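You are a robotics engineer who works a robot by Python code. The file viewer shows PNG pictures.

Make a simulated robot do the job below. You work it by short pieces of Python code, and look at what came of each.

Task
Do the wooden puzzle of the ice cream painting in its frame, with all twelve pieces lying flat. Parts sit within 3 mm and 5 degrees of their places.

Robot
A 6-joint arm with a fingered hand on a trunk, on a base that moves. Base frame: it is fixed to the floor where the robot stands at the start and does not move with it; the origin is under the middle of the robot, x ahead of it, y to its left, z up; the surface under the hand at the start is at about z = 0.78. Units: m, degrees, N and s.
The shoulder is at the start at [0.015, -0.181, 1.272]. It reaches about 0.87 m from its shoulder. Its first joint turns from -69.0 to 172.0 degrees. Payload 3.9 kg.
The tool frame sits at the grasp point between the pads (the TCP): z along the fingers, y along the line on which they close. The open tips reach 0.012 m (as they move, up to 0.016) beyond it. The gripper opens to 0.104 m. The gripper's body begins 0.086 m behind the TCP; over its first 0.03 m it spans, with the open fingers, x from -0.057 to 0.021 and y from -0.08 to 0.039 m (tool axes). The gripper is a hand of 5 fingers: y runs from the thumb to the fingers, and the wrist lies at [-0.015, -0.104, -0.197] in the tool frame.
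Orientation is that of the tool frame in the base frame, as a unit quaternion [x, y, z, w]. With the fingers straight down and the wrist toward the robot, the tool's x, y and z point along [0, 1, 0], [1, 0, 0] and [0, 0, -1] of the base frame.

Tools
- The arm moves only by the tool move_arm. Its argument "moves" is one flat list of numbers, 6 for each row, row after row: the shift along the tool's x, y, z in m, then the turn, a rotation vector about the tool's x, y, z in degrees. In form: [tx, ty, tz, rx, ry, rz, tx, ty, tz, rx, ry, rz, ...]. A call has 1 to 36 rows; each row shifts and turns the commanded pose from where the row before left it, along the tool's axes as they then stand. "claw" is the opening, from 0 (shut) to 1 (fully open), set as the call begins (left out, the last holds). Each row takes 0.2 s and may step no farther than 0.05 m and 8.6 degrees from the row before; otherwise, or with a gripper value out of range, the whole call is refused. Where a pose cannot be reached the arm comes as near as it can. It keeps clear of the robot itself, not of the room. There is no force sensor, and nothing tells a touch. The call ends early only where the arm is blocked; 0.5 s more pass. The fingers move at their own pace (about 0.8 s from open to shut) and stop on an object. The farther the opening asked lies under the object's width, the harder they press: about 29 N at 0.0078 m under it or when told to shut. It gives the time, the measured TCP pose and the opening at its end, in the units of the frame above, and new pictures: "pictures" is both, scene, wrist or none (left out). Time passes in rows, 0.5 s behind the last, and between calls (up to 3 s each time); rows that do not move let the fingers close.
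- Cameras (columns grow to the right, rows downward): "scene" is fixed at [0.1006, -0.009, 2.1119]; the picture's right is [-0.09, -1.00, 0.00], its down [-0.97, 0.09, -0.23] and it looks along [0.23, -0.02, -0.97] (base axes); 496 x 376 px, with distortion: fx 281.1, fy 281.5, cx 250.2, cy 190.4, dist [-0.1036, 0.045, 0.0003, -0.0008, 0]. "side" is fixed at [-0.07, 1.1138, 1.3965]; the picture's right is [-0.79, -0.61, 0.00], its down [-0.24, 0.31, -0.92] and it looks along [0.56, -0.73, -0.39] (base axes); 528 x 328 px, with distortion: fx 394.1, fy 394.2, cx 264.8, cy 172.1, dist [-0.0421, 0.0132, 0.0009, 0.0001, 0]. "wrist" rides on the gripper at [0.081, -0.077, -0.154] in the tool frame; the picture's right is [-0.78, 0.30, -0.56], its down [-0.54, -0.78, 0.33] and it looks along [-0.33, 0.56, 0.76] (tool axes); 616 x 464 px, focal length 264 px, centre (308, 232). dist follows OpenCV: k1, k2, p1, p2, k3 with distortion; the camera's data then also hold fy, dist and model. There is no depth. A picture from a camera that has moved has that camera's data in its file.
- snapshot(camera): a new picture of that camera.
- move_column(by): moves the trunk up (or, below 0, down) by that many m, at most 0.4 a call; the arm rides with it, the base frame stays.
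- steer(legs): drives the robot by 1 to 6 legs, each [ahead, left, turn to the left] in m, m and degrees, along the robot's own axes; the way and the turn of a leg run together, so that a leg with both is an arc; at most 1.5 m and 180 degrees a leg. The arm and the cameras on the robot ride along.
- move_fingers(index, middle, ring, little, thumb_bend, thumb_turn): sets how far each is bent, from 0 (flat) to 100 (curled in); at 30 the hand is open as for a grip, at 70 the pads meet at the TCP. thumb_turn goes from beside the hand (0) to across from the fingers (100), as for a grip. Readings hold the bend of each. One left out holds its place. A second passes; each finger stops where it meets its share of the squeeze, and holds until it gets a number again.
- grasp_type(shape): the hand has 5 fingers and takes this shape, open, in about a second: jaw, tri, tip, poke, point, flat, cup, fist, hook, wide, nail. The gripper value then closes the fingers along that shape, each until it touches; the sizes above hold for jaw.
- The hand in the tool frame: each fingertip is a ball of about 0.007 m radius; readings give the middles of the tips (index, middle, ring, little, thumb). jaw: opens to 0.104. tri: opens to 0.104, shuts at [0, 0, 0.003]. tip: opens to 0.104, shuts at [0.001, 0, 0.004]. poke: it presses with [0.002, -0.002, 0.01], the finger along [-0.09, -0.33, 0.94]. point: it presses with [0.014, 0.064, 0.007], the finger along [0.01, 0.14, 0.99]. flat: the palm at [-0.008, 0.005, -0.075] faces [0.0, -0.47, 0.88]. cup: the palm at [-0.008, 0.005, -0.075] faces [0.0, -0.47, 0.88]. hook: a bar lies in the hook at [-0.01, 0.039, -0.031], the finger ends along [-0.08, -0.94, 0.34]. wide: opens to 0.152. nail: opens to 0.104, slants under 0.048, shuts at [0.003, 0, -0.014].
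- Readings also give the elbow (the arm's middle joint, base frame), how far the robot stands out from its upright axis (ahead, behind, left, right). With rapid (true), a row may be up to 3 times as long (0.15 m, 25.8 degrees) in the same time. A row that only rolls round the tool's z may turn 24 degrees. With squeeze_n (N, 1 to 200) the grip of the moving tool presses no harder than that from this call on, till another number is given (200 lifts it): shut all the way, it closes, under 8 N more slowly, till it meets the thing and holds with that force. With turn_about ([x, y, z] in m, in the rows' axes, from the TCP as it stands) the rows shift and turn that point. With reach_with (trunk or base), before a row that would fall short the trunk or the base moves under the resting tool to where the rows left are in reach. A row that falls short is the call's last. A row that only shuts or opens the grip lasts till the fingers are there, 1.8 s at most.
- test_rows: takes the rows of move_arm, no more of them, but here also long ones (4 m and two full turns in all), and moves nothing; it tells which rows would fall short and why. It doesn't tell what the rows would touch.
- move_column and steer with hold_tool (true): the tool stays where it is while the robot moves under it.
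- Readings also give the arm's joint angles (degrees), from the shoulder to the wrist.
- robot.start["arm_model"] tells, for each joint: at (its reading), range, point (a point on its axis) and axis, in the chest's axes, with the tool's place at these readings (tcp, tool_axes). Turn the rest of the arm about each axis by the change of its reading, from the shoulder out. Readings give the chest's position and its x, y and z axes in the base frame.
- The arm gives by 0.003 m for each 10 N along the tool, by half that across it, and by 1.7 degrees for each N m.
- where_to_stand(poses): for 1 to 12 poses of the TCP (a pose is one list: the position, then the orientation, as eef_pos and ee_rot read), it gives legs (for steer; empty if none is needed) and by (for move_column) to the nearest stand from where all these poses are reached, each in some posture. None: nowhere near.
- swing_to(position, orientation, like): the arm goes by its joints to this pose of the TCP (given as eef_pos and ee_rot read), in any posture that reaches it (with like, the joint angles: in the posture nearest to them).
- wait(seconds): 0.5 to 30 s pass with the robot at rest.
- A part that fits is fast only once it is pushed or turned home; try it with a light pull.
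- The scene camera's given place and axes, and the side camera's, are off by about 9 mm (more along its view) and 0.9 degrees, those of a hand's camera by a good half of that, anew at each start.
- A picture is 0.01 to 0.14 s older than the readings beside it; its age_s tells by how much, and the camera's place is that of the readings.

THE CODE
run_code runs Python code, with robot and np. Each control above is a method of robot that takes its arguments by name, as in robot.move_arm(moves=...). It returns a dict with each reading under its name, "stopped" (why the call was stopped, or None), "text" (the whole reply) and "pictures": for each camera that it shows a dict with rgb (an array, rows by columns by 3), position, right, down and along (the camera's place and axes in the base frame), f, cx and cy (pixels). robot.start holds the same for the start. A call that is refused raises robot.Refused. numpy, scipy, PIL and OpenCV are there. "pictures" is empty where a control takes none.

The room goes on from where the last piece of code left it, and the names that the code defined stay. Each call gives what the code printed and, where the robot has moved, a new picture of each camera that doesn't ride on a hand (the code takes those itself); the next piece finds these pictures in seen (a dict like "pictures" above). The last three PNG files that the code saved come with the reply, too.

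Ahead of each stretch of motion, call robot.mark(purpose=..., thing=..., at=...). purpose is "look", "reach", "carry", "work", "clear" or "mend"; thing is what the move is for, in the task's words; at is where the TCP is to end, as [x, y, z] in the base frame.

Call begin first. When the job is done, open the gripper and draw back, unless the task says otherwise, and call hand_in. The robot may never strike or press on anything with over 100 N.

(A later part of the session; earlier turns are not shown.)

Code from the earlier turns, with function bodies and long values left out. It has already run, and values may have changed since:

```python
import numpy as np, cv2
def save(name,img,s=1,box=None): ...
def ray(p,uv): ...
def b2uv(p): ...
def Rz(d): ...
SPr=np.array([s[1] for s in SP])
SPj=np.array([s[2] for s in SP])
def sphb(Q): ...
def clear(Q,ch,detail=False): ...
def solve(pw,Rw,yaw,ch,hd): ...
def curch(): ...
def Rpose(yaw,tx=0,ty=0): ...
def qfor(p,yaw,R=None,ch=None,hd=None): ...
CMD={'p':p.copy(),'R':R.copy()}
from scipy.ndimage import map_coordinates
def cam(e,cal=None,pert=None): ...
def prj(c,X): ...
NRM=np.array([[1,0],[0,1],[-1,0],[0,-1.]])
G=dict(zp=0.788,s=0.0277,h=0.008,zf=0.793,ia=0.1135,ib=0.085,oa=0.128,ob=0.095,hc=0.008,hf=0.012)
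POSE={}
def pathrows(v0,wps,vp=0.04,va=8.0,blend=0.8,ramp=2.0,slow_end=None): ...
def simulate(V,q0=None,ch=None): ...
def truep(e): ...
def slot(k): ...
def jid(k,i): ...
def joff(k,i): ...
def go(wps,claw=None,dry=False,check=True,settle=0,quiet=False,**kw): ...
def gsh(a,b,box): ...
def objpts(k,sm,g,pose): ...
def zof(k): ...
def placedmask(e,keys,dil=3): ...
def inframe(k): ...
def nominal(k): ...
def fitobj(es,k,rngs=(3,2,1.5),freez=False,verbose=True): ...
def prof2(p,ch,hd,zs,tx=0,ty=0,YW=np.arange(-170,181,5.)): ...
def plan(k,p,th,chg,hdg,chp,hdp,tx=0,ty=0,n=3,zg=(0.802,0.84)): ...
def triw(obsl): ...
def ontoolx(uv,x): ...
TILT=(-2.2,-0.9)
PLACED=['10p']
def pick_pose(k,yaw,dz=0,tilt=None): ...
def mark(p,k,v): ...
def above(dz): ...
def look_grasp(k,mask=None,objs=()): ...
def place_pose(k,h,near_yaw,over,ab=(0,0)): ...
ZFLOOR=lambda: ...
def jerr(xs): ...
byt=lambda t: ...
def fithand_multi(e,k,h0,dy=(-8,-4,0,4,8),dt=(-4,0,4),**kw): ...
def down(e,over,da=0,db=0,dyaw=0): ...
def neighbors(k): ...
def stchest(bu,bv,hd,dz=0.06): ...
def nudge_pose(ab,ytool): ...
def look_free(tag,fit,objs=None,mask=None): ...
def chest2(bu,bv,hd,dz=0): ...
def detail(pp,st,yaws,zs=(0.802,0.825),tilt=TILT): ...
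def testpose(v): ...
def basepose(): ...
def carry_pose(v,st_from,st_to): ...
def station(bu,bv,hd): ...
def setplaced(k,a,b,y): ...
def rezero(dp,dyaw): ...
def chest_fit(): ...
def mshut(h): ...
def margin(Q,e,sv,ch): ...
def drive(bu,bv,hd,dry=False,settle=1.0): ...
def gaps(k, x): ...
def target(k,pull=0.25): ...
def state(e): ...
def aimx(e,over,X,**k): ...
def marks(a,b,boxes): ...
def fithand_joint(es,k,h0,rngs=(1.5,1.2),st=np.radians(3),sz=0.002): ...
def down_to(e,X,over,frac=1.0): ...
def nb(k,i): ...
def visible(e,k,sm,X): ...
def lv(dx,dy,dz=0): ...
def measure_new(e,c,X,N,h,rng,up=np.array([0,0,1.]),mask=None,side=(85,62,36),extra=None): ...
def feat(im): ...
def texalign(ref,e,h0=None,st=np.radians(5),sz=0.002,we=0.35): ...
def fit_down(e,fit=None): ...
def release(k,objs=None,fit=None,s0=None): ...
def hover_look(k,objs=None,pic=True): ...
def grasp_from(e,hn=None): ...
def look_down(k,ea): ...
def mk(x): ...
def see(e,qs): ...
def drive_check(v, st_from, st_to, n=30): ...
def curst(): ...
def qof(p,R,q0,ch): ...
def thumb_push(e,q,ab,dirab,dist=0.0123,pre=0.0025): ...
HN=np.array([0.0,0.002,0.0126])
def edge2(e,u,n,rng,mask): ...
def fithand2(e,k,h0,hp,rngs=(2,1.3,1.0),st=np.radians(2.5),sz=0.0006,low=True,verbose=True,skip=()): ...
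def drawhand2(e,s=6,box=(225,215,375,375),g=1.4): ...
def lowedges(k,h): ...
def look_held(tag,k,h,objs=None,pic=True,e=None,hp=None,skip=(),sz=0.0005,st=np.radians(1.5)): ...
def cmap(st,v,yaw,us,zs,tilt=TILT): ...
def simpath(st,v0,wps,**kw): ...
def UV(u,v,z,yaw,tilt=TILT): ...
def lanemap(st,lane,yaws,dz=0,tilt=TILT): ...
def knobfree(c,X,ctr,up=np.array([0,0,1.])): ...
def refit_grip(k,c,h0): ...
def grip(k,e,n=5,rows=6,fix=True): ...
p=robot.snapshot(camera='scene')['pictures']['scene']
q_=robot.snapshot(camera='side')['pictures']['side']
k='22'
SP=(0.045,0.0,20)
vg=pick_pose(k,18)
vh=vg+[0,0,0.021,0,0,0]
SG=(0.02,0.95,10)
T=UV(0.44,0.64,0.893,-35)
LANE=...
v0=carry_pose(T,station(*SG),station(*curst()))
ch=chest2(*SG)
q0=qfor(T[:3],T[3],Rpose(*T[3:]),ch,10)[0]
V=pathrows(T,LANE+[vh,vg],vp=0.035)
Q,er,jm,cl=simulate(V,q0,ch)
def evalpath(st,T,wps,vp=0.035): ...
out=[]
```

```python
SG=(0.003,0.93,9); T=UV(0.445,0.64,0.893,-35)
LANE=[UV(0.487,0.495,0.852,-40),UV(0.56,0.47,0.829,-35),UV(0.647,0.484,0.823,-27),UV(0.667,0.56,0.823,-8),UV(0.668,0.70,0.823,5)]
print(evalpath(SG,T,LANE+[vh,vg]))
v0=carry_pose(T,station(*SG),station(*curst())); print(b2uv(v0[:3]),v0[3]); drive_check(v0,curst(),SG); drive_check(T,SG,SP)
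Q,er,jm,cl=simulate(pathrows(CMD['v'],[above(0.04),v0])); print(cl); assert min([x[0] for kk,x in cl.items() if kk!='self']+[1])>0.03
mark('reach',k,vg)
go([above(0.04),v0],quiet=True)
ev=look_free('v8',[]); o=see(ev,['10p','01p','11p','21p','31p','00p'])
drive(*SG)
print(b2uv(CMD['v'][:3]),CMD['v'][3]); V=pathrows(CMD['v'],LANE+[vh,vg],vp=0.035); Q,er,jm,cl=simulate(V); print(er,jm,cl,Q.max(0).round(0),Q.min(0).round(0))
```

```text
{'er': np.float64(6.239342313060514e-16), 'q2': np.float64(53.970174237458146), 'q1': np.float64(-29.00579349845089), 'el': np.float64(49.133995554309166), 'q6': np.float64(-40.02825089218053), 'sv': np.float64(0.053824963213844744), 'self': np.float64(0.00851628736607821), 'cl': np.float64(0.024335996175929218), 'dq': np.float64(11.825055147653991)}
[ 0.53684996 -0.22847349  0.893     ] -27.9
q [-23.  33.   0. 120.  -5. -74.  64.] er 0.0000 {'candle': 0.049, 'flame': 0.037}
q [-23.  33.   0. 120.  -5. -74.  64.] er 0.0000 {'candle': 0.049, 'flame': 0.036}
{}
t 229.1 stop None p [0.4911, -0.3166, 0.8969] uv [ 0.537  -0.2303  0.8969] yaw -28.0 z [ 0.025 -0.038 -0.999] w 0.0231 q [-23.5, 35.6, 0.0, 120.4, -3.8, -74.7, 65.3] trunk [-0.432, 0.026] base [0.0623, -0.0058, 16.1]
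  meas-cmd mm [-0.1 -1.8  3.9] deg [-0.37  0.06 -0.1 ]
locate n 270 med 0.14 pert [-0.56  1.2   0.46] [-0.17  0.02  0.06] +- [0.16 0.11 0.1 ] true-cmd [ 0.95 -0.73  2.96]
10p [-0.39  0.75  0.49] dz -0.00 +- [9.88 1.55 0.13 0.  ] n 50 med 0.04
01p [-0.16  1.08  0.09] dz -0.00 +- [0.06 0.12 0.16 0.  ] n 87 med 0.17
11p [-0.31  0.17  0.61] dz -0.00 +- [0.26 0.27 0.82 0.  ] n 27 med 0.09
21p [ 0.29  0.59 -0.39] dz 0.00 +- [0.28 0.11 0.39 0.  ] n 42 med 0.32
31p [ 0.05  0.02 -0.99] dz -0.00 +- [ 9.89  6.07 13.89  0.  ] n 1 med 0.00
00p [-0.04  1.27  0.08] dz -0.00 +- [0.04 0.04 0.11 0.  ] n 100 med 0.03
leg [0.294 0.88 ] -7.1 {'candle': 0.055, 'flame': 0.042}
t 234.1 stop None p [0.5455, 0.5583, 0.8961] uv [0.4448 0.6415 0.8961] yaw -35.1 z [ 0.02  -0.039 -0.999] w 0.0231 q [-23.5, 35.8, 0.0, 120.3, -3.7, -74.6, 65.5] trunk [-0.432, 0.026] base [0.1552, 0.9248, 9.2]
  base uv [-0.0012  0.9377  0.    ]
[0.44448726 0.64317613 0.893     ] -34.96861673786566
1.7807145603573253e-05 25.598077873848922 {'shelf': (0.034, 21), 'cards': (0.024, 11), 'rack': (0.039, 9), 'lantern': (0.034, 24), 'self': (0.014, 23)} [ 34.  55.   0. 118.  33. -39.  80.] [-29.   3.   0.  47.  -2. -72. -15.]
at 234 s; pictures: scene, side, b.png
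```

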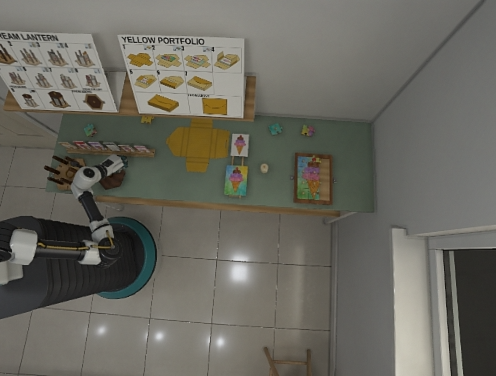

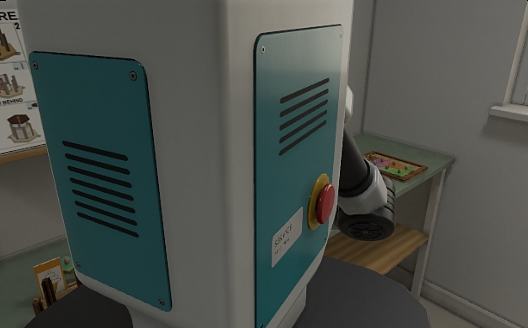

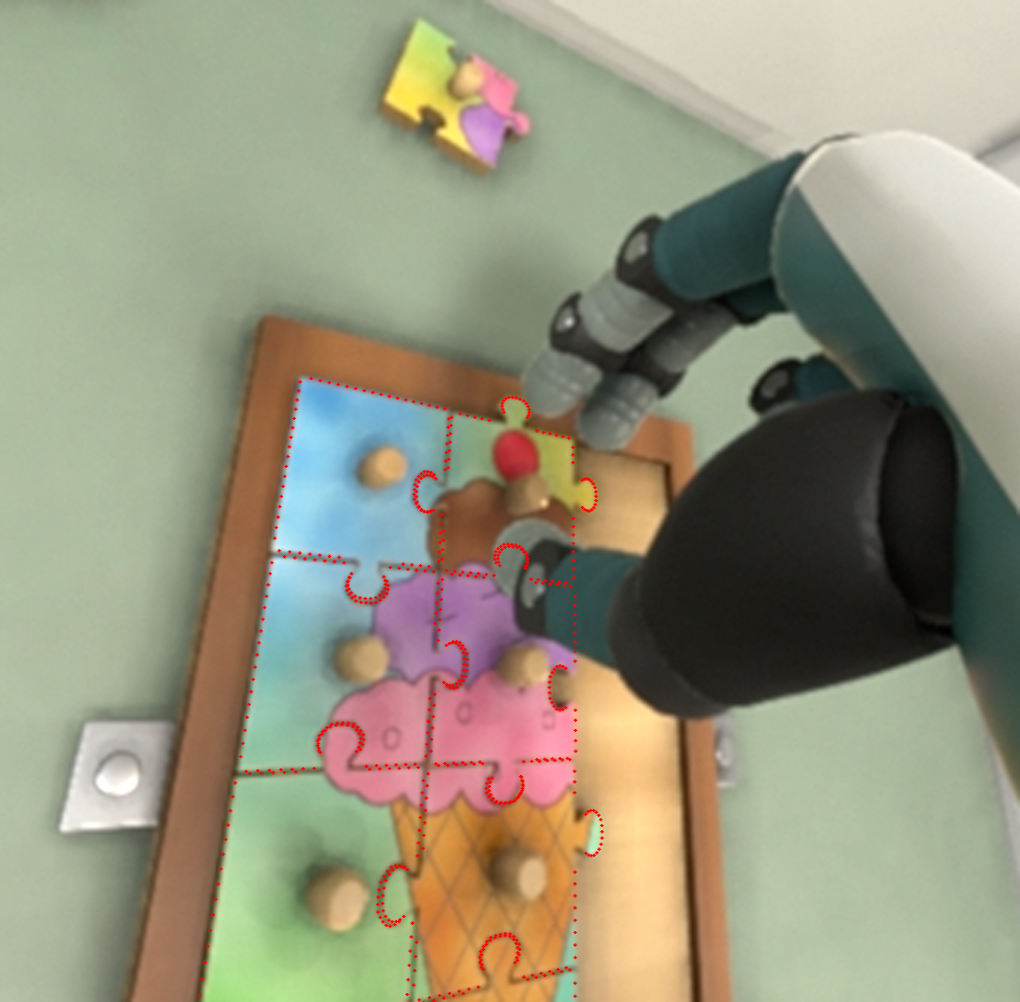

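```python
sc=[(44.5,167),(53,157),(47.5,178),(66,157),(69.5,168),(61,179)]; sd=[(46,280),(79,266),(105,271),(36,300),(99,293),(66,307)]
def tri2(pa,ua,pb,ub):
    da=ray(pa,np.array([ua],float))[0]; db=ray(pb,np.array([ub],float))[0]; A_=np.c_[da,-db]; t=np.linalg.lstsq(A_,pb['position']-pa['position'],rcond=None)[0]
    Xa=pa['position']+t[0]*da; Xb=pb['position']+t[1]*db; return (Xa+Xb)/2,np.linalg.norm(Xa-Xb)
for a in sc:
    r=sorted([(round(tri2(p,a,q_,b)[1],4),b,b2uv(tri2(p,a,q_,b)[0]).round(3).tolist()) for b in sd])[:2]; print(a,r)
Sc=sphb(Q); ch=curch(); U=b2uv(Sc@ch[1].T+ch[0]); m=(U[-1,:,0]>0.3)&(U[-1,:,0]<0.56)
print(np.c_[U[-1][m].round(3),SPr[m],SPj[m]])
```

```text
(44.5, 167) [(np.float64(0.0057), (36, 300), [0.435, 1.009, 0.904]), (np.float64(0.0116), (46, 280), [0.427, 0.984, 0.939])]
(53, 157) [(np.float64(0.0033), (46, 280), [0.486, 0.978, 0.904]), (np.float64(0.0035), (36, 300), [0.496, 1.005, 0.865])]
(47.5, 178) [(np.float64(0.0002), (66, 307), [0.38, 0.976, 0.906]), (np.float64(0.0209), (105, 271), [0.358, 0.913, 0.971])]
(66, 157) [(np.float64(0.0027), (79, 266), [0.49, 0.913, 0.902]), (np.float64(0.0231), (66, 307), [0.507, 0.962, 0.82])]
(69.5, 168) [(np.float64(0.0013), (105, 271), [0.437, 0.881, 0.904]), (np.float64(0.0128), (99, 293), [0.443, 0.904, 0.862])]
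(61, 179) [(np.float64(0.0039), (99, 293), [0.383, 0.915, 0.9]), (np.float64(0.0164), (105, 271), [0.379, 0.893, 0.938])]
[[0.319 0.833 1.037 0.05  3.   ]
 [0.369 0.848 1.03  0.05  3.   ]
 [0.398 0.857 1.026 0.033 4.   ]
 [0.429 0.867 1.022 0.033 4.   ]
 [0.461 0.876 1.017 0.033 4.   ]
 [0.492 0.886 1.013 0.033 4.   ]
 [0.524 0.895 1.009 0.033 4.   ]
 [0.556 0.905 1.004 0.033 4.   ]
 [0.556 0.905 1.004 0.05  4.   ]
 [0.554 0.91  1.005 0.05  4.   ]
 [0.546 0.945 0.959 0.022 6.   ]]
at 234 s; pictures: none, as the robot has not moved
```

```python
go(LANE+[vh],settle=2,vp=0.035,quiet=True)
ea=hover_look(k)
save('c.png',ea['im'].clip(0,255).astype(np.uint8),2)
```

```text
inhand [-1.61  0.61 34.33] [-172.83    1.33    2.13] +- [0.11 0.11 0.26] [0.13 0.18 0.25] n [43 16 24 50] med 0.07
moved from expected [-0.6 -0.6  0.6] 0.2
at 240 s; pictures: scene, side, b.png, c.png
```

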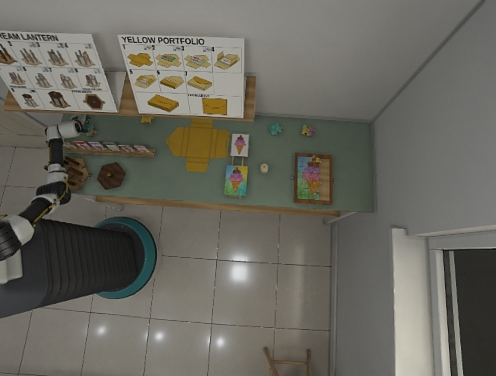

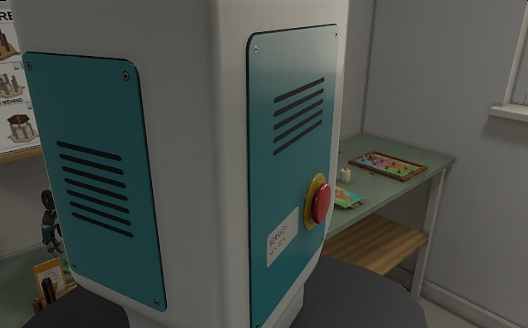

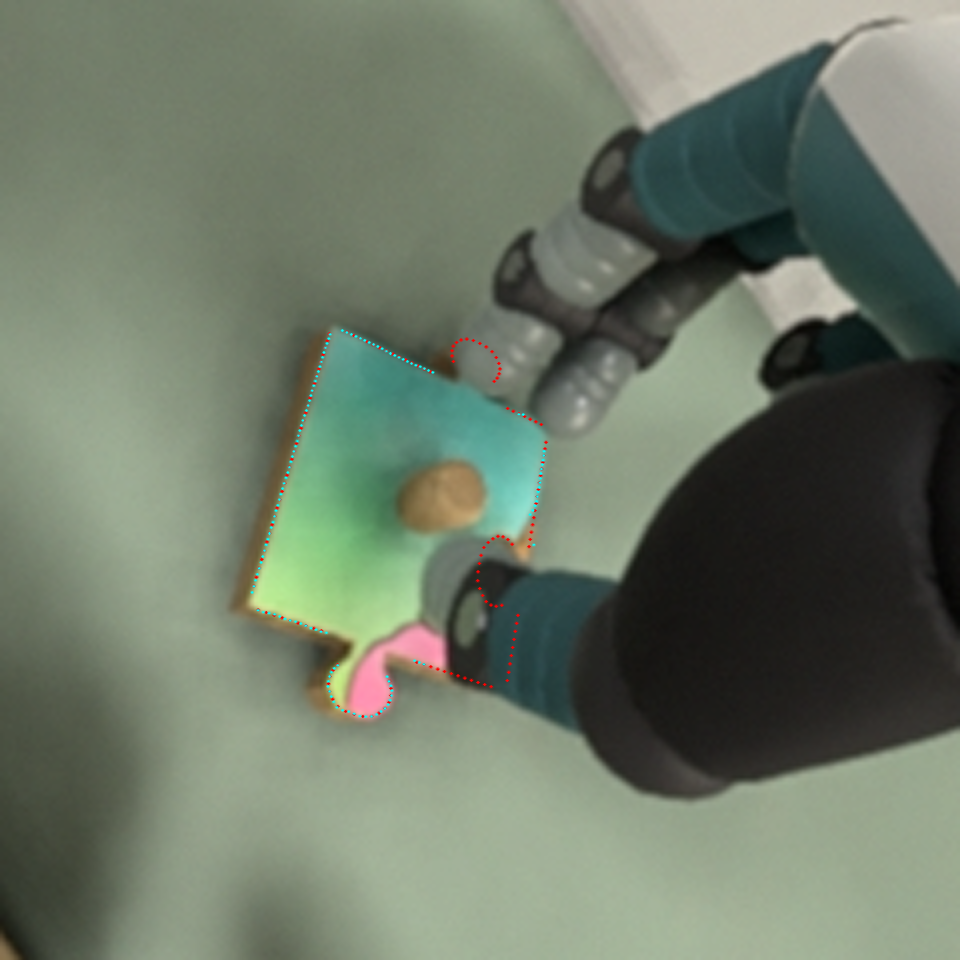

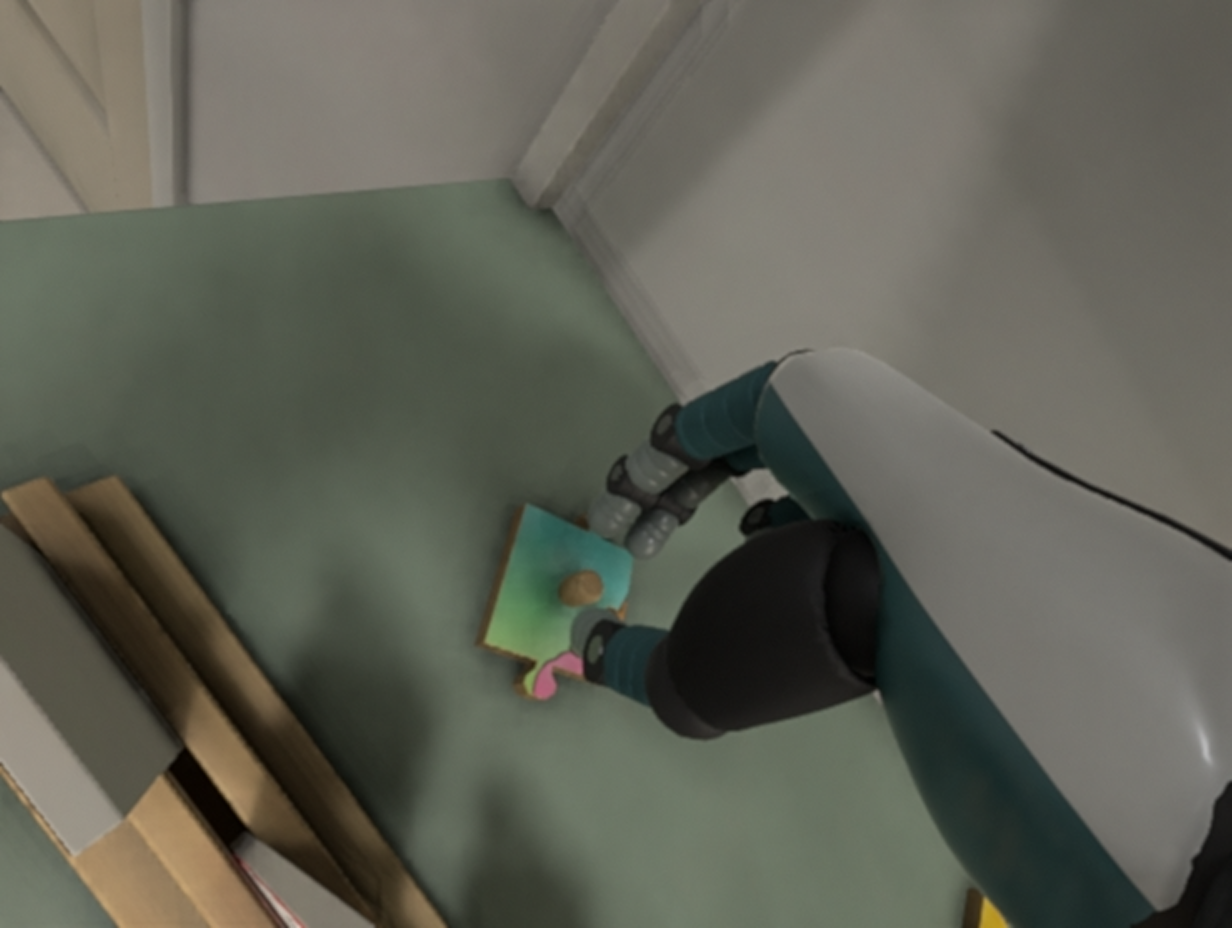

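```python
v=grasp_from(ea)
go([v],settle=2,vp=0.015,quiet=True)
eg=look_down(k,ea)
if np.abs(eg['h'][:3]-HN).max()<0.0025: c=grip(k,eg,5)
```

```text
inhand [ 0.21  2.35 13.65] [-172.97    1.55    2.25] +- [0.12 0.13 0.26] [0.13 0.2  0.25] n [32 23 17 50] med 0.08
  knob off aim [0.2 0.3 1.1]
width 0.0037 [[0.0089, 0.0082, 0.0041], [-0.0085, 0.0091, 0.0034], [0.0002, -0.0097, 0.0034]]
inhand2 [-0.78  1.65 13.04] [-174.54    1.01    1.89] +- [0.12 0.09 0.22] [0.14 0.42 0.26] n [58  1 14 50] 0 med 0.06 low nan
at 243 s; pictures: scene, side, b.png
```

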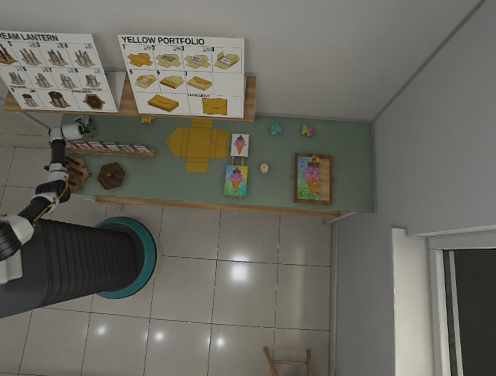

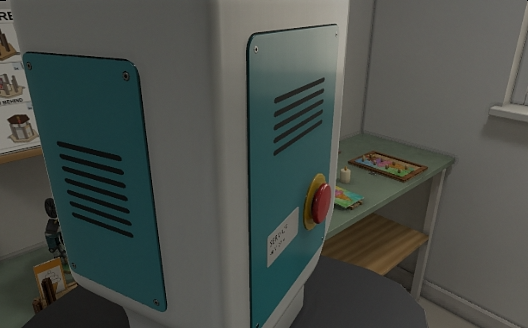

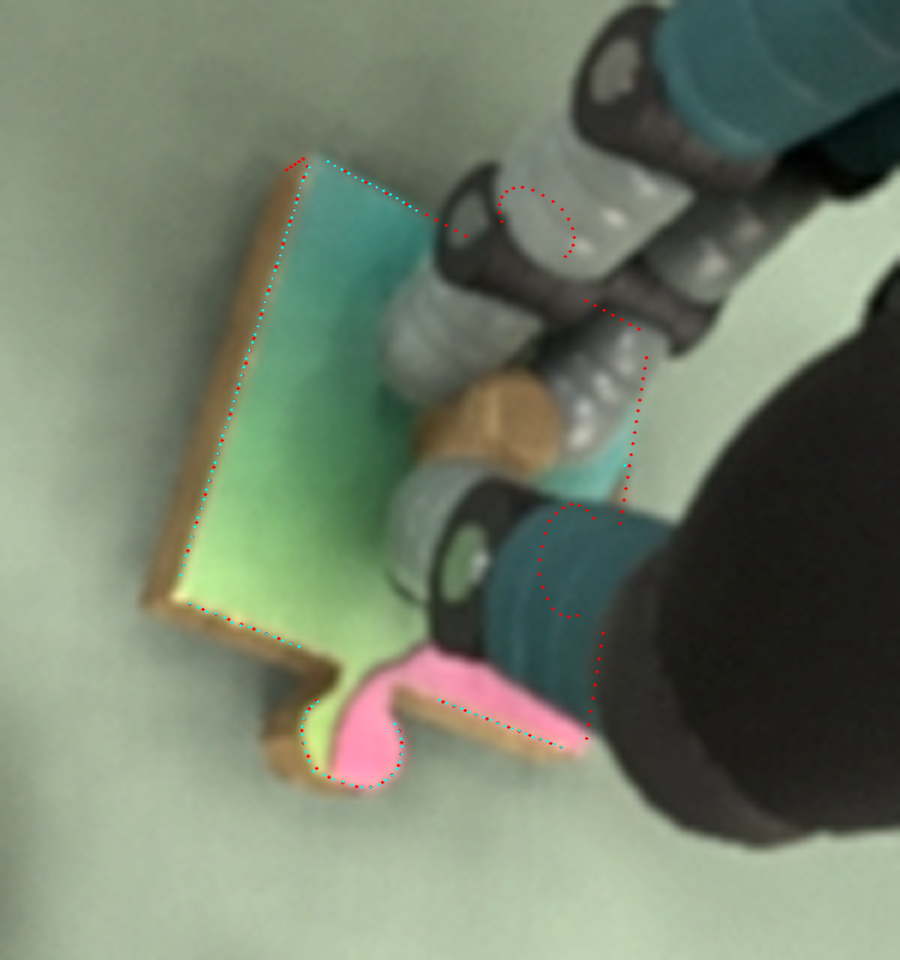

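```python
OFF=np.array([0.002,-0.002,0.0012])
vp=place_pose(k,c['h'],165,0.029); vq=place_pose(k,c['h'],165,0.0); print(vp,b2uv(vp[:3]))
OUT=[UV(0.668,0.70,0.823,5),UV(0.667,0.56,0.823,-8),UV(0.647,0.482,0.823,-27),UV(0.56,0.467,0.832,-35),UV(0.48,0.492,0.862,-38)]
T=UV(0.44,0.64,0.895,-25)
print(simulate(pathrows(CMD['v'],[above(0.022)]+OUT+[T],vp=0.035,blend=0.6))[1:])
for SP in [(0.045,-0.005,22),(0.045,-0.015,23),(0.045,0.01,23)]:
    print(SP); drive_check(T,curst(),SP); v1=carry_pose(T,station(*curst()),station(*SP)); print('  ',b2uv(v1[:3]).round(3),v1[3])
    for mid in ([],[UV(0.57,-0.22,0.85,60),UV(0.52,-0.28,0.845,125)],[UV(0.60,-0.22,0.85,50),UV(0.55,-0.27,0.845,125)]):
        print('  ',simpath(SP,v1,mid+[vp+[0,0,0.006,0,0,0],vp,vq]))
    ch=chest2(*SP)
    for kk in('12','32'): print('  ',kk,plan(kk,POSE[kk],np.degrees(POSE[kk][2]),ch,SP[2],ch,SP[2],*TILT,n=1,zg=(0.802,0.825)))
```

```text
[  0.38850991  -0.40580809   0.83576871 165.16009969  -1.88891739  -1.01416393] [ 0.45074534 -0.33533385  0.83576871]
(np.float64(1.9842468409698257e-05), np.float64(22.956452413629393), {'shelf': (0.035, 2), 'cards': (0.025, 12), 'rack': (0.041, 14), 'lantern': (0.04, 0), 'self': (0.014, 0)})
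(0.045, -0.005, 22)
q [-31.  45.   0. 121.   2. -64.  66.] er 0.0000 {'candle': 0.051, 'flame': 0.039}
   [ 0.541 -0.198  0.895] -12.2
   (26, np.float64(0.1104), np.float64(-29.0), {'rightwall': (0.06, 5), 'sill': (0.048, 1), 'casing': (0.055, 4)}, array([-95., 121.,   0.,  68., -12.,  57., -15.]))
   (26, np.float64(0.0), np.float64(7.9), {'sill': (0.047, 1), 'casing': (0.053, 4)}, array([ -12.,   52.,    0.,   83.,   74., -107., -149.]))
   (26, np.float64(0.0), np.float64(7.9), {'sill': (0.048, 1)}, array([ -12.,   52.,    0.,   83.,   74., -107., -149.]))
   12 [(1.13, -60, 131, 1.13, 1.3, [25.0, 23.0, 0.0, 46.0, -19.0, -63.0, 81.0], [-1.0, 54.0, 0.0, 64.0, 87.0, -99.0, -132.0])]
   32 [(0.78, 5, 161, 0.78, 0.78, [20.0, 18.0, 0.0, 63.0, 8.0, -46.0, 13.0], [-28.0, 61.0, 0.0, 95.0, 87.0, -92.0, -140.0])]
(0.045, -0.015, 23)
q [-31.  45.   0. 121.   2. -64.  66.] er 0.0000 {'sill': 0.054, 'candle': 0.051, 'flame': 0.04}
   [ 0.544 -0.199  0.895] -11.2
   (25, np.float64(0.1047), np.float64(-0.9), {'rightwall': (0.053, 4), 'sill': (0.043, 1), 'casing': (0.048, 4)}, array([ -10.,   55.,    0.,   60., -109.,  103.,   10.]))
   (25, np.float64(0.0), np.float64(9.2), {'sill': (0.041, 1), 'casing': (0.05, 4)}, array([ -13.,   52.,    0.,   85.,   75., -106., -147.]))
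   (25, np.float64(0.0), np.float64(9.2), {'sill': (0.042, 1), 'casing': (0.057, 3)}, array([ -13.,   52.,    0.,   85.,   75., -106., -147.]))
   12 [(1.13, -60, 131, 1.13, 1.34, [25.0, 24.0, 0.0, 47.0, -19.0, -64.0, 81.0], [-4.0, 55.0, 0.0, 66.0, 89.0, -97.0, -130.0])]
   32 [(0.72, 10, 166, 0.72, 0.79, [20.0, 19.0, 0.0, 64.0, 13.0, -46.0, 7.0], [-29.0, 60.0, 0.0, 97.0, 84.0, -94.0, -141.0])]
(0.045, 0.01, 23)
q [-31.  45.   0. 121.   2. -64.  66.] er 0.0000 {'candle': 0.051, 'flame': 0.038}
   [ 0.544 -0.174  0.895] -11.2
   (25, np.float64(0.0973), np.float64(-30.0), {}, array([-96., 118.,   0.,  66., -11.,  57., -17.]))
   (25, np.float64(0.0), np.float64(11.1), {}, array([ -15.,   55.,    0.,   82.,   77., -104., -150.]))
   (25, np.float64(0.0), np.float64(11.1), {}, array([ -15.,   55.,    0.,   82.,   77., -104., -150.]))
   12 [(1.13, -60, 131, 1.13, 1.17, [23.0, 26.0, 0.0, 47.0, -16.0, -62.0, 80.0], [-3.0, 55.0, 0.0, 61.0, 89.0, -98.0, -135.0])]
   32 [(0.66, 20, 176, 0.66, 0.68, [19.0, 25.0, 0.0, 65.0, 29.0, -46.0, -10.0], [-30.0, 60.0, 0.0, 97.0, 79.0, -97.0, -150.0])]
at 243 s; pictures: none, as the robot has not moved
```

```python
SP=(0.042,-0.005,22)
mark('carry',k,vq)
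go([above(0.022)]+OUT+[T],vp=0.035,blend=0.6,quiet=True)
x=look_held('h22t',k,c['h'],objs=(),pic=False)
assert abs(x['h'][2]-c['h'][2])<0.003
drive(*SP)
e=look_held('h22a',k,x['h']); OFF=truep(e)-CMD['p']; o=see(e,['01p','11p','21p','31p'])
for mid in ([UV(0.57,-0.22,0.85,60),UV(0.52,-0.28,0.845,125)],[UV(0.60,-0.22,0.85,50),UV(0.55,-0.27,0.845,125)]):
    Q,er,jm,cl=simulate(pathrows(CMD['v'],mid+[vp+[0,0,0.006,0,0,0],vp,vq])); print(er,jm,cl,Q.max(0).round(0),Q.min(0).round(0),np.abs(np.diff(Q,axis=0)).max().round(0))
```

```text
t 249.3 stop None p [0.5417, 0.5573, 0.8986] uv [0.4412 0.6398 0.8986] yaw -25.0 z [ 0.03  -0.04  -0.999] w 0.0047 q [-30.7, 45.6, 0.0, 121.9, 1.3, -65.0, 66.7] trunk [-0.432, 0.026] base [0.1553, 0.9247, 9.2]
  meas-cmd mm [ 1.1 -0.4  3.6] deg [-0.55 -0.12 -0.07]
inhand2 [-1.62  2.13 13.79] [-172.84    2.64    1.46] +- [0.14 0.12 0.23] [0.19 0.43 0.38] n [51  0 14 49] 5 med 0.10 low 0.13
  w 0.0047 [[8.6, 7.3, 3.5], [-8.5, 9.1, 3.4], [-1.0, -10.3, 3.0]]
leg [-0.363 -0.873] 12.8 {'candle': 0.056, 'flame': 0.045}
t 256.8 stop None p [0.5052, -0.2709, 0.8982] uv [ 0.5433 -0.1829  0.8982] yaw -12.0 z [ 0.038 -0.031 -0.999] w 0.006 q [-30.7, 45.5, 0.0, 122.0, 1.2, -65.1, 66.6] trunk [-0.432, 0.026] base [0.0506, -0.0015, 22.1]
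  base uv [0.0501 0.007  0.    ]
inhand2 [-1.53  1.77 13.15] [-173.43    2.57    3.48] +- [0.14 0.14 0.29] [0.2  0.47 0.39] n [51  1 14 50] 3 med 0.15 low 0.18
locate n 219 med 0.09 pert [-0.99  0.35  0.12] [-0.03  0.02  0.1 ] +- [0.33 0.13 0.22] true-cmd [0.23 0.42 3.01]
STATE [  93.81  151.3  -176.06] over 89.99 tilt [ 0.83 -1.23]
  w 0.006 [[7.6, 7.0, 3.4], [-8.5, 9.1, 3.4], [-1.0, -10.1, 1.0]]
01p [-0.44  5.8  11.5 ] dz -0.00 +- [9.99 3.53 9.48 0.  ] n 4 med 0.06
11p [-1.22  0.03 -0.02] dz 0.00 +- [0.17 0.08 0.26 0.  ] n 51 med 0.05
21p [-2.   -0.2   1.72] dz 0.00 +- [0.77 0.37 1.29 0.  ] n 19 med 0.27
31p [ 0.05 -0.3   0.4 ] dz 0.00 +- [10.   10.   17.19  0.  ] n 0 med nan
1.813076136896097e-05 9.238013441600842 {'sill': (0.06, 1)} [ -5.  75.   0. 121. 111. -13.  67.] [ -46.   47.    0.   75.    3. -106. -150.] 34.0
1.3693423716442967e-05 9.238014743164797 {} [  6.  67.   0. 120. 104. -23.  66.] [ -39.   47.    0.   67.    3. -106. -150.] 26.0
at 257 s; pictures: scene, side, b.png
```

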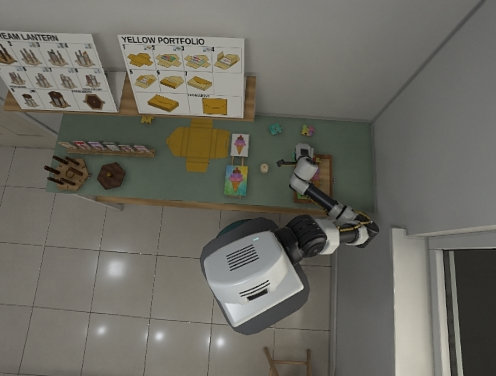

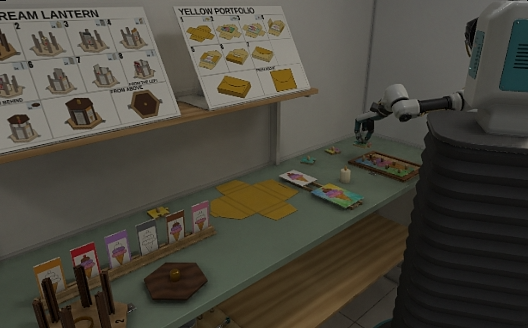

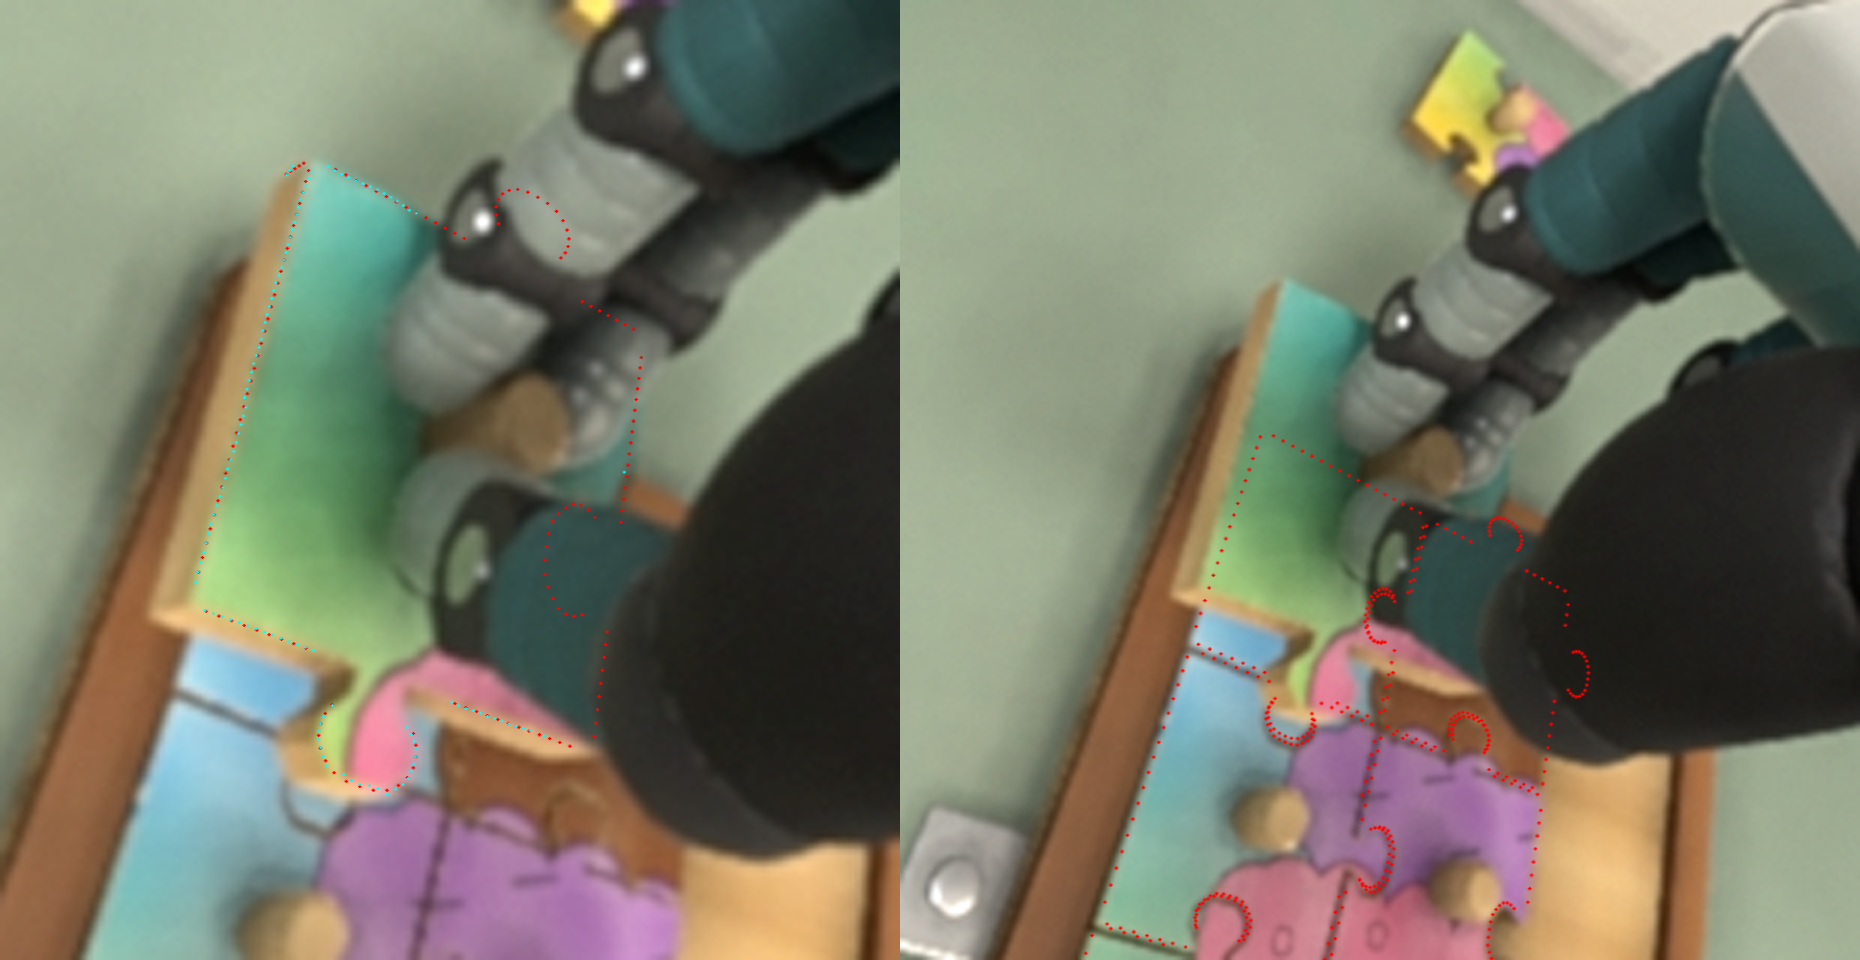

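```python
OFF=np.array([0.0015,-0.001,0.002])
vp=place_pose(k,e['h'],165,0.029)
mid=[UV(0.615,-0.215,0.85,45),UV(0.56,-0.27,0.845,122)]
Q,er,jm,cl=simulate(pathrows(CMD['v'],mid+[vp+[0,0,0.006,0,0,0],vp,vq])); print(er,jm,cl,Q.max(0).round(0),Q.min(0).round(0),np.abs(np.diff(Q,axis=0)).max().round(0))
assert er<1e-3 and Q[:,5].max()<-20 and min([x[0] for kk,x in cl.items() if kk!='self']+[1])>0.03
go(mid+[vp+[0,0,0.006,0,0,0],vp],settle=3,quiet=True)
e=look_held('h22b',k,e['h']); OFF=truep(e)-CMD['p']; o=see(e,['01p','11p','21p','31p'])
```

```text
1.3337096164991517e-05 8.975950445278784 {} [  9.  63.   0. 120. 102. -28.  66.] [ -36.   47.    0.   64.    3. -106. -150.] 24.0
t 263.4 stop None p [0.3921, -0.4073, 0.84] uv [ 0.4545 -0.3362  0.84  ] yaw 164.1 z [-0.043  0.053 -0.998] w 0.0041 q [-17.6, 61.7, 0.0, 86.8, 86.5, -103.2, -146.8] trunk [-0.432, 0.026] base [0.0506, -0.0012, 22.1]
  meas-cmd mm [3.  0.7 5.1] deg [-0.39 -0.2   0.02]
inhand2 [-1.64  1.23 13.72] [-172.78   -0.58    4.64] +- [0.13 0.14 0.32] [0.18 0.44 0.36] n [42  1 15 50] 4 med 0.14 low 0.06
locate n 166 med 0.13 pert [-0.26  0.22 -0.05] [ 0.04 -0.03 -0.02] +- [0.31 0.11 0.25] true-cmd [3.13 0.08 4.4 ]
STATE [2.3  1.71 0.47] over 30.78 tilt [-1.87 -2.68]
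  w 0.0041 [[8.7, 7.3, 3.3], [-7.5, 9.9, 4.5], [-0.1, -9.7, 3.6]]
01p [-0.04  0.17  0.86] dz -0.00 +- [9.9  1.47 1.44 0.  ] n 13 med 0.17
11p [-0.24 -0.7   0.29] dz -0.00 +- [0.09 0.04 0.18 0.  ] n 57 med 0.09
21p [ 0.   -0.05  0.35] dz 0.00 +- [10.   10.   17.19  0.  ] n 0 med nan
31p [ 0.05 -0.3   0.4 ] dz 0.00 +- [10.   10.   17.19  0.  ] n 0 med nan
at 263 s; pictures: scene, side, b.png
```

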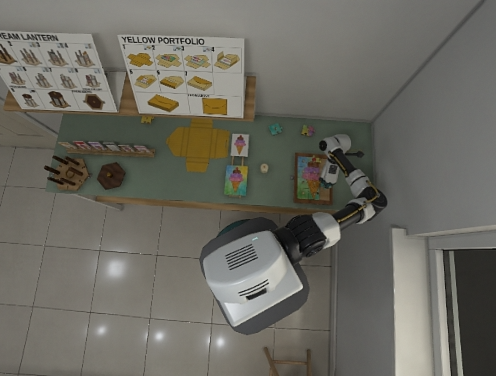

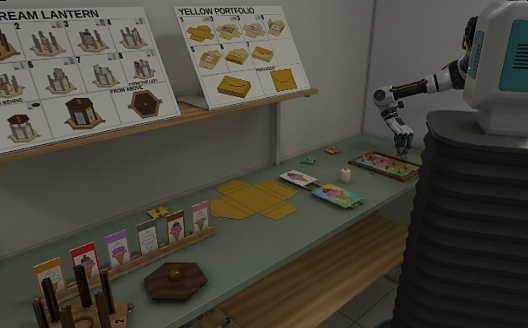

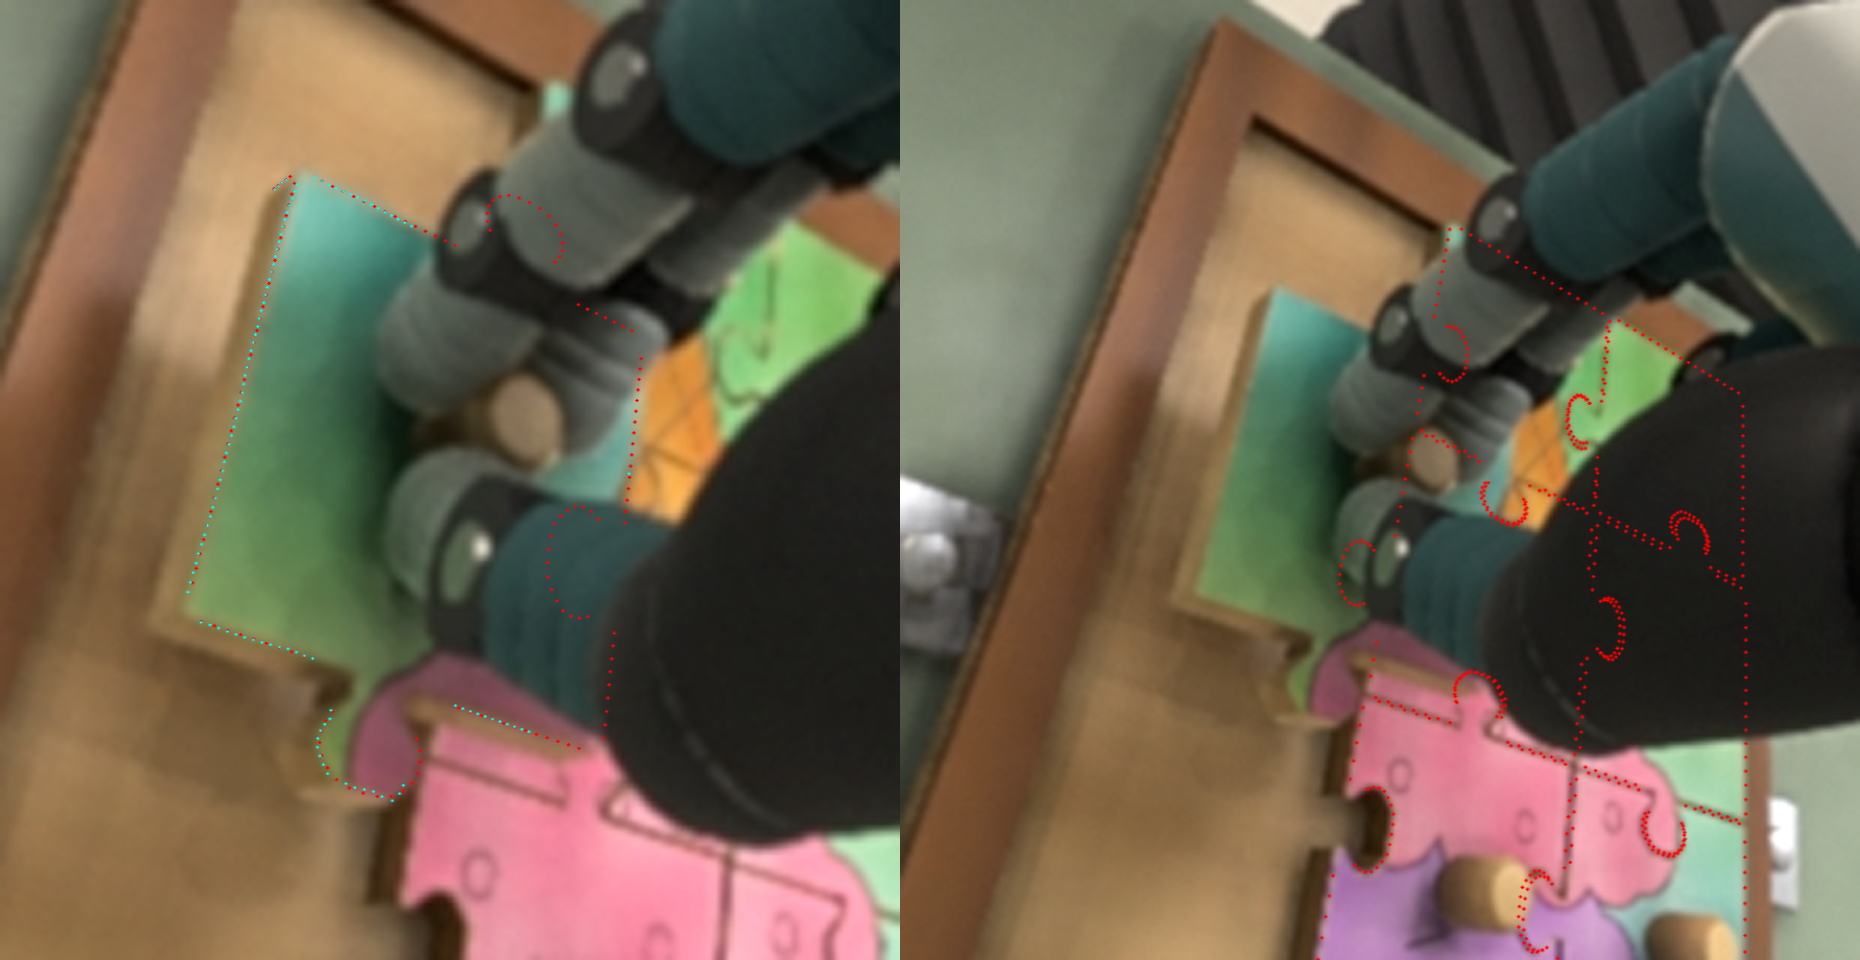

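```python
def seams(e,pairs=None,rng=2.5,verbose=True,pic=False):
    c_=cam(e); Rf=Rz(np.degrees(POSE['F'][2])); out={}; pts_=[]
    for q in PLACED:
      for i in (2,3):
        n_=nb(q,i)
        if n_ not in PLACED or (pairs and (q[:2],n_[:2]) not in pairs): continue
        N=NRM[i];Tt=np.array([-N[1],N[0]]); o_=joff(q[:2],i); ts=np.array([t for t in np.arange(-0.024,0.0241,0.001) if abs(t-o_)>0.0075])
        X=slot(q[:2])+np.c_[N*0.027+ts[:,None]*Tt,np.zeros(len(ts))]@Rf.T; X[:,2]=G['zq']; u=prj(c_,X); du=prj(c_,X+Rf@np.r_[np.abs(N),0]*1e-3)-u; t=prj(c_,X+Rf@np.r_[Tt,0]*1e-3)-u; t/=np.linalg.norm(t,axis=1)[:,None]
        n=np.c_[-t[:,1],t[:,0]]; g=(du*n).sum(1); ok=((X-c_[0])@c_[1])[:,2]>0.05
        for o2 in PLACED: ok&=knobfree(c_,X,np.r_[POSE[o2][:2],G['zq']])
        m=e.get('maskF',e['mask']); s=np.arange(-rng-2,rng+2.01,0.25); res=[]
        for j in np.where(ok)[0]:
            if not(6<u[j,0]<609 and 6<u[j,1]<457) or m[int(u[j,1]),int(u[j,0])]: continue
            P_=u[j]+s[:,None,None]*n[j]+np.array([-.8,0,.8])[None,:,None]*t[j]; pr=np.log(map_coordinates(e['im'].sum(2),[P_[...,1],P_[...,0]],order=1).mean(1))
            best=None
            for d in np.arange(-rng,rng+.01,0.1):
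                Bm=np.c_[np.ones(len(s)),s,np.exp(-(s-d)**2/2/0.85**2)]; co,r=np.linalg.lstsq(Bm,pr,rcond=None)[:2]
                if co[2]<0 and (best is None or r[0]<best[0]): best=(r[0],d,co[2])
            if best and best[2]<-0.06 and np.sqrt(best[0]/len(s))<0.25*-best[2]: res.append((ts[j]*1e3,best[1]/g[j],-best[2]/abs(g[j]))); pts_.append(u[j]+best[1]*n[j])
        if len(res)>=4:
            res=np.array(res); out[q[:2],n_[:2]]=res
            if verbose: print('seam',q[:2],n_[:2],'ab'[i-2],' '.join('t%+.0f: %.2f (dark %.2f, n%d)'%(np.mean(r[:,0]),np.median(r[:,1]),np.median(r[:,2]),len(r)) for r in (res[res[:,0]<o_*1e3],res[res[:,0]>o_*1e3]) if len(r)>1))
    return out
print(NRM); so=seams(e); print('earlier view'); so=seams(ev)
```

```text
[[ 1.  0.]
 [ 0.  1.]
 [-1.  0.]
 [ 0. -1.]]
seam 10 20 a t-16: -0.53 (dark 0.32, n17)
seam 10 11 b t-16: -0.23 (dark 0.50, n17) t+16: -0.10 (dark 0.42, n17)
seam 01 11 a t-16: -0.35 (dark 0.31, n17) t+15: -0.27 (dark 0.20, n14)
seam 11 21 a t-8: -0.27 (dark 0.22, n2) t+15: -0.22 (dark 0.20, n12)
seam 21 31 a t-10: -0.11 (dark 0.18, n5)
seam 30 31 b t-7: -1.00 (dark 0.23, n7)
seam 00 10 a t-14: -0.13 (dark 0.45, n20) t+18: -0.06 (dark 0.36, n14)
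seam 00 01 b t-20: 0.30 (dark 0.21, n6)
earlier view
seam 10 20 a t-16: -0.69 (dark 0.31, n17) t+16: -0.37 (dark 0.19, n17)
seam 10 11 b t-16: 0.20 (dark 0.51, n17) t+16: 0.63 (dark 0.37, n17)
seam 11 21 a t-16: -0.55 (dark 0.22, n17) t+16: -0.25 (dark 0.14, n17)
seam 21 31 a t+16: -0.07 (dark 0.21, n17)
seam 20 21 b t-16: -0.09 (dark 0.24, n12) t+15: 0.58 (dark 0.35, n20)
seam 00 10 a t-14: -0.34 (dark 0.34, n20) t+18: -0.18 (dark 0.28, n14)
seam 00 01 b t-18: 1.44 (dark 0.17, n7) t+15: 1.06 (dark 0.28, n20)
at 263 s; pictures: none, as the robot has not moved
```

```python
setplaced('21p',-0.15,-0.5,0.2); setplaced('11p',-0.3,-0.45,0.3); setplaced('31p',-0.1,-0.7,0.4); setplaced('01p',-0.1,0.5,0.3); setplaced('00p',0.1,0.8,0.1)
X1=np.array([-0.05,-0.7,0.15])
v1=aimx(e,0.017,X1,level=0.85); v2=aimx(e,0.0108,X1,level=0.85)
Q,er,jm,cl=simulate(pathrows(CMD['v'],[v1,v2,v2-[0,0,0.011,0,0,0]])); print(jm,Q[-1].round(0))
go([v1,v2],settle=3,vp=0.012,va=3,quiet=True)
e=look_held('h22c',k,e['h'],st=np.radians(3)); o=see(e,['11p']); so=seams(e,[('11','21'),('21','31'),('10','11')])
```

```text
5.136130183432783 [  -9.   51.    0.   77.   73. -110. -152.]
t 264.9 stop None p [0.3889, -0.4108, 0.818] uv [ 0.452  -0.3402  0.818 ] yaw 164.0 z [-0.074  0.019 -0.997] w 0.0041 q [-12.3, 54.8, 0.0, 81.8, 77.5, -108.6, -148.3] trunk [-0.432, 0.026] base [0.0506, -0.0012, 22.1]
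  meas-cmd mm [ 1.7 -1.5  3. ] deg [-0.35 -0.31  0.4 ]
inhand2 [-1.4   0.91 12.88] [-173.07   -2.36    4.37] +- [0.13 0.12 0.24] [0.16 0.53 0.32] n [48  1 16 50] 3 med 0.06 low 0.51
locate n 123 med 0.13 pert [1.58 0.06 0.42] [ 0.1  -0.09 -0.05] +- [0.32 0.13 0.26] true-cmd [ 2.31 -1.09  3.44]
STATE [-0.3  -1.96  0.18] over 10.65 tilt [-0.23 -2.24]
  w 0.0041 [[8.7, 7.3, 3.3], [-7.5, 9.9, 4.5], [-0.1, -9.7, 3.6]]
11p [-0.37 -0.63  0.47] dz 0.00 +- [0.08 0.04 0.14 0.  ] n 63 med 0.11
seam 10 11 b t-16: -0.21 (dark 0.48, n17) t+16: -0.20 (dark 0.40, n17)
seam 21 31 a t+12: -0.10 (dark 0.25, n8)
at 265 s; pictures: scene, side, b.png
```

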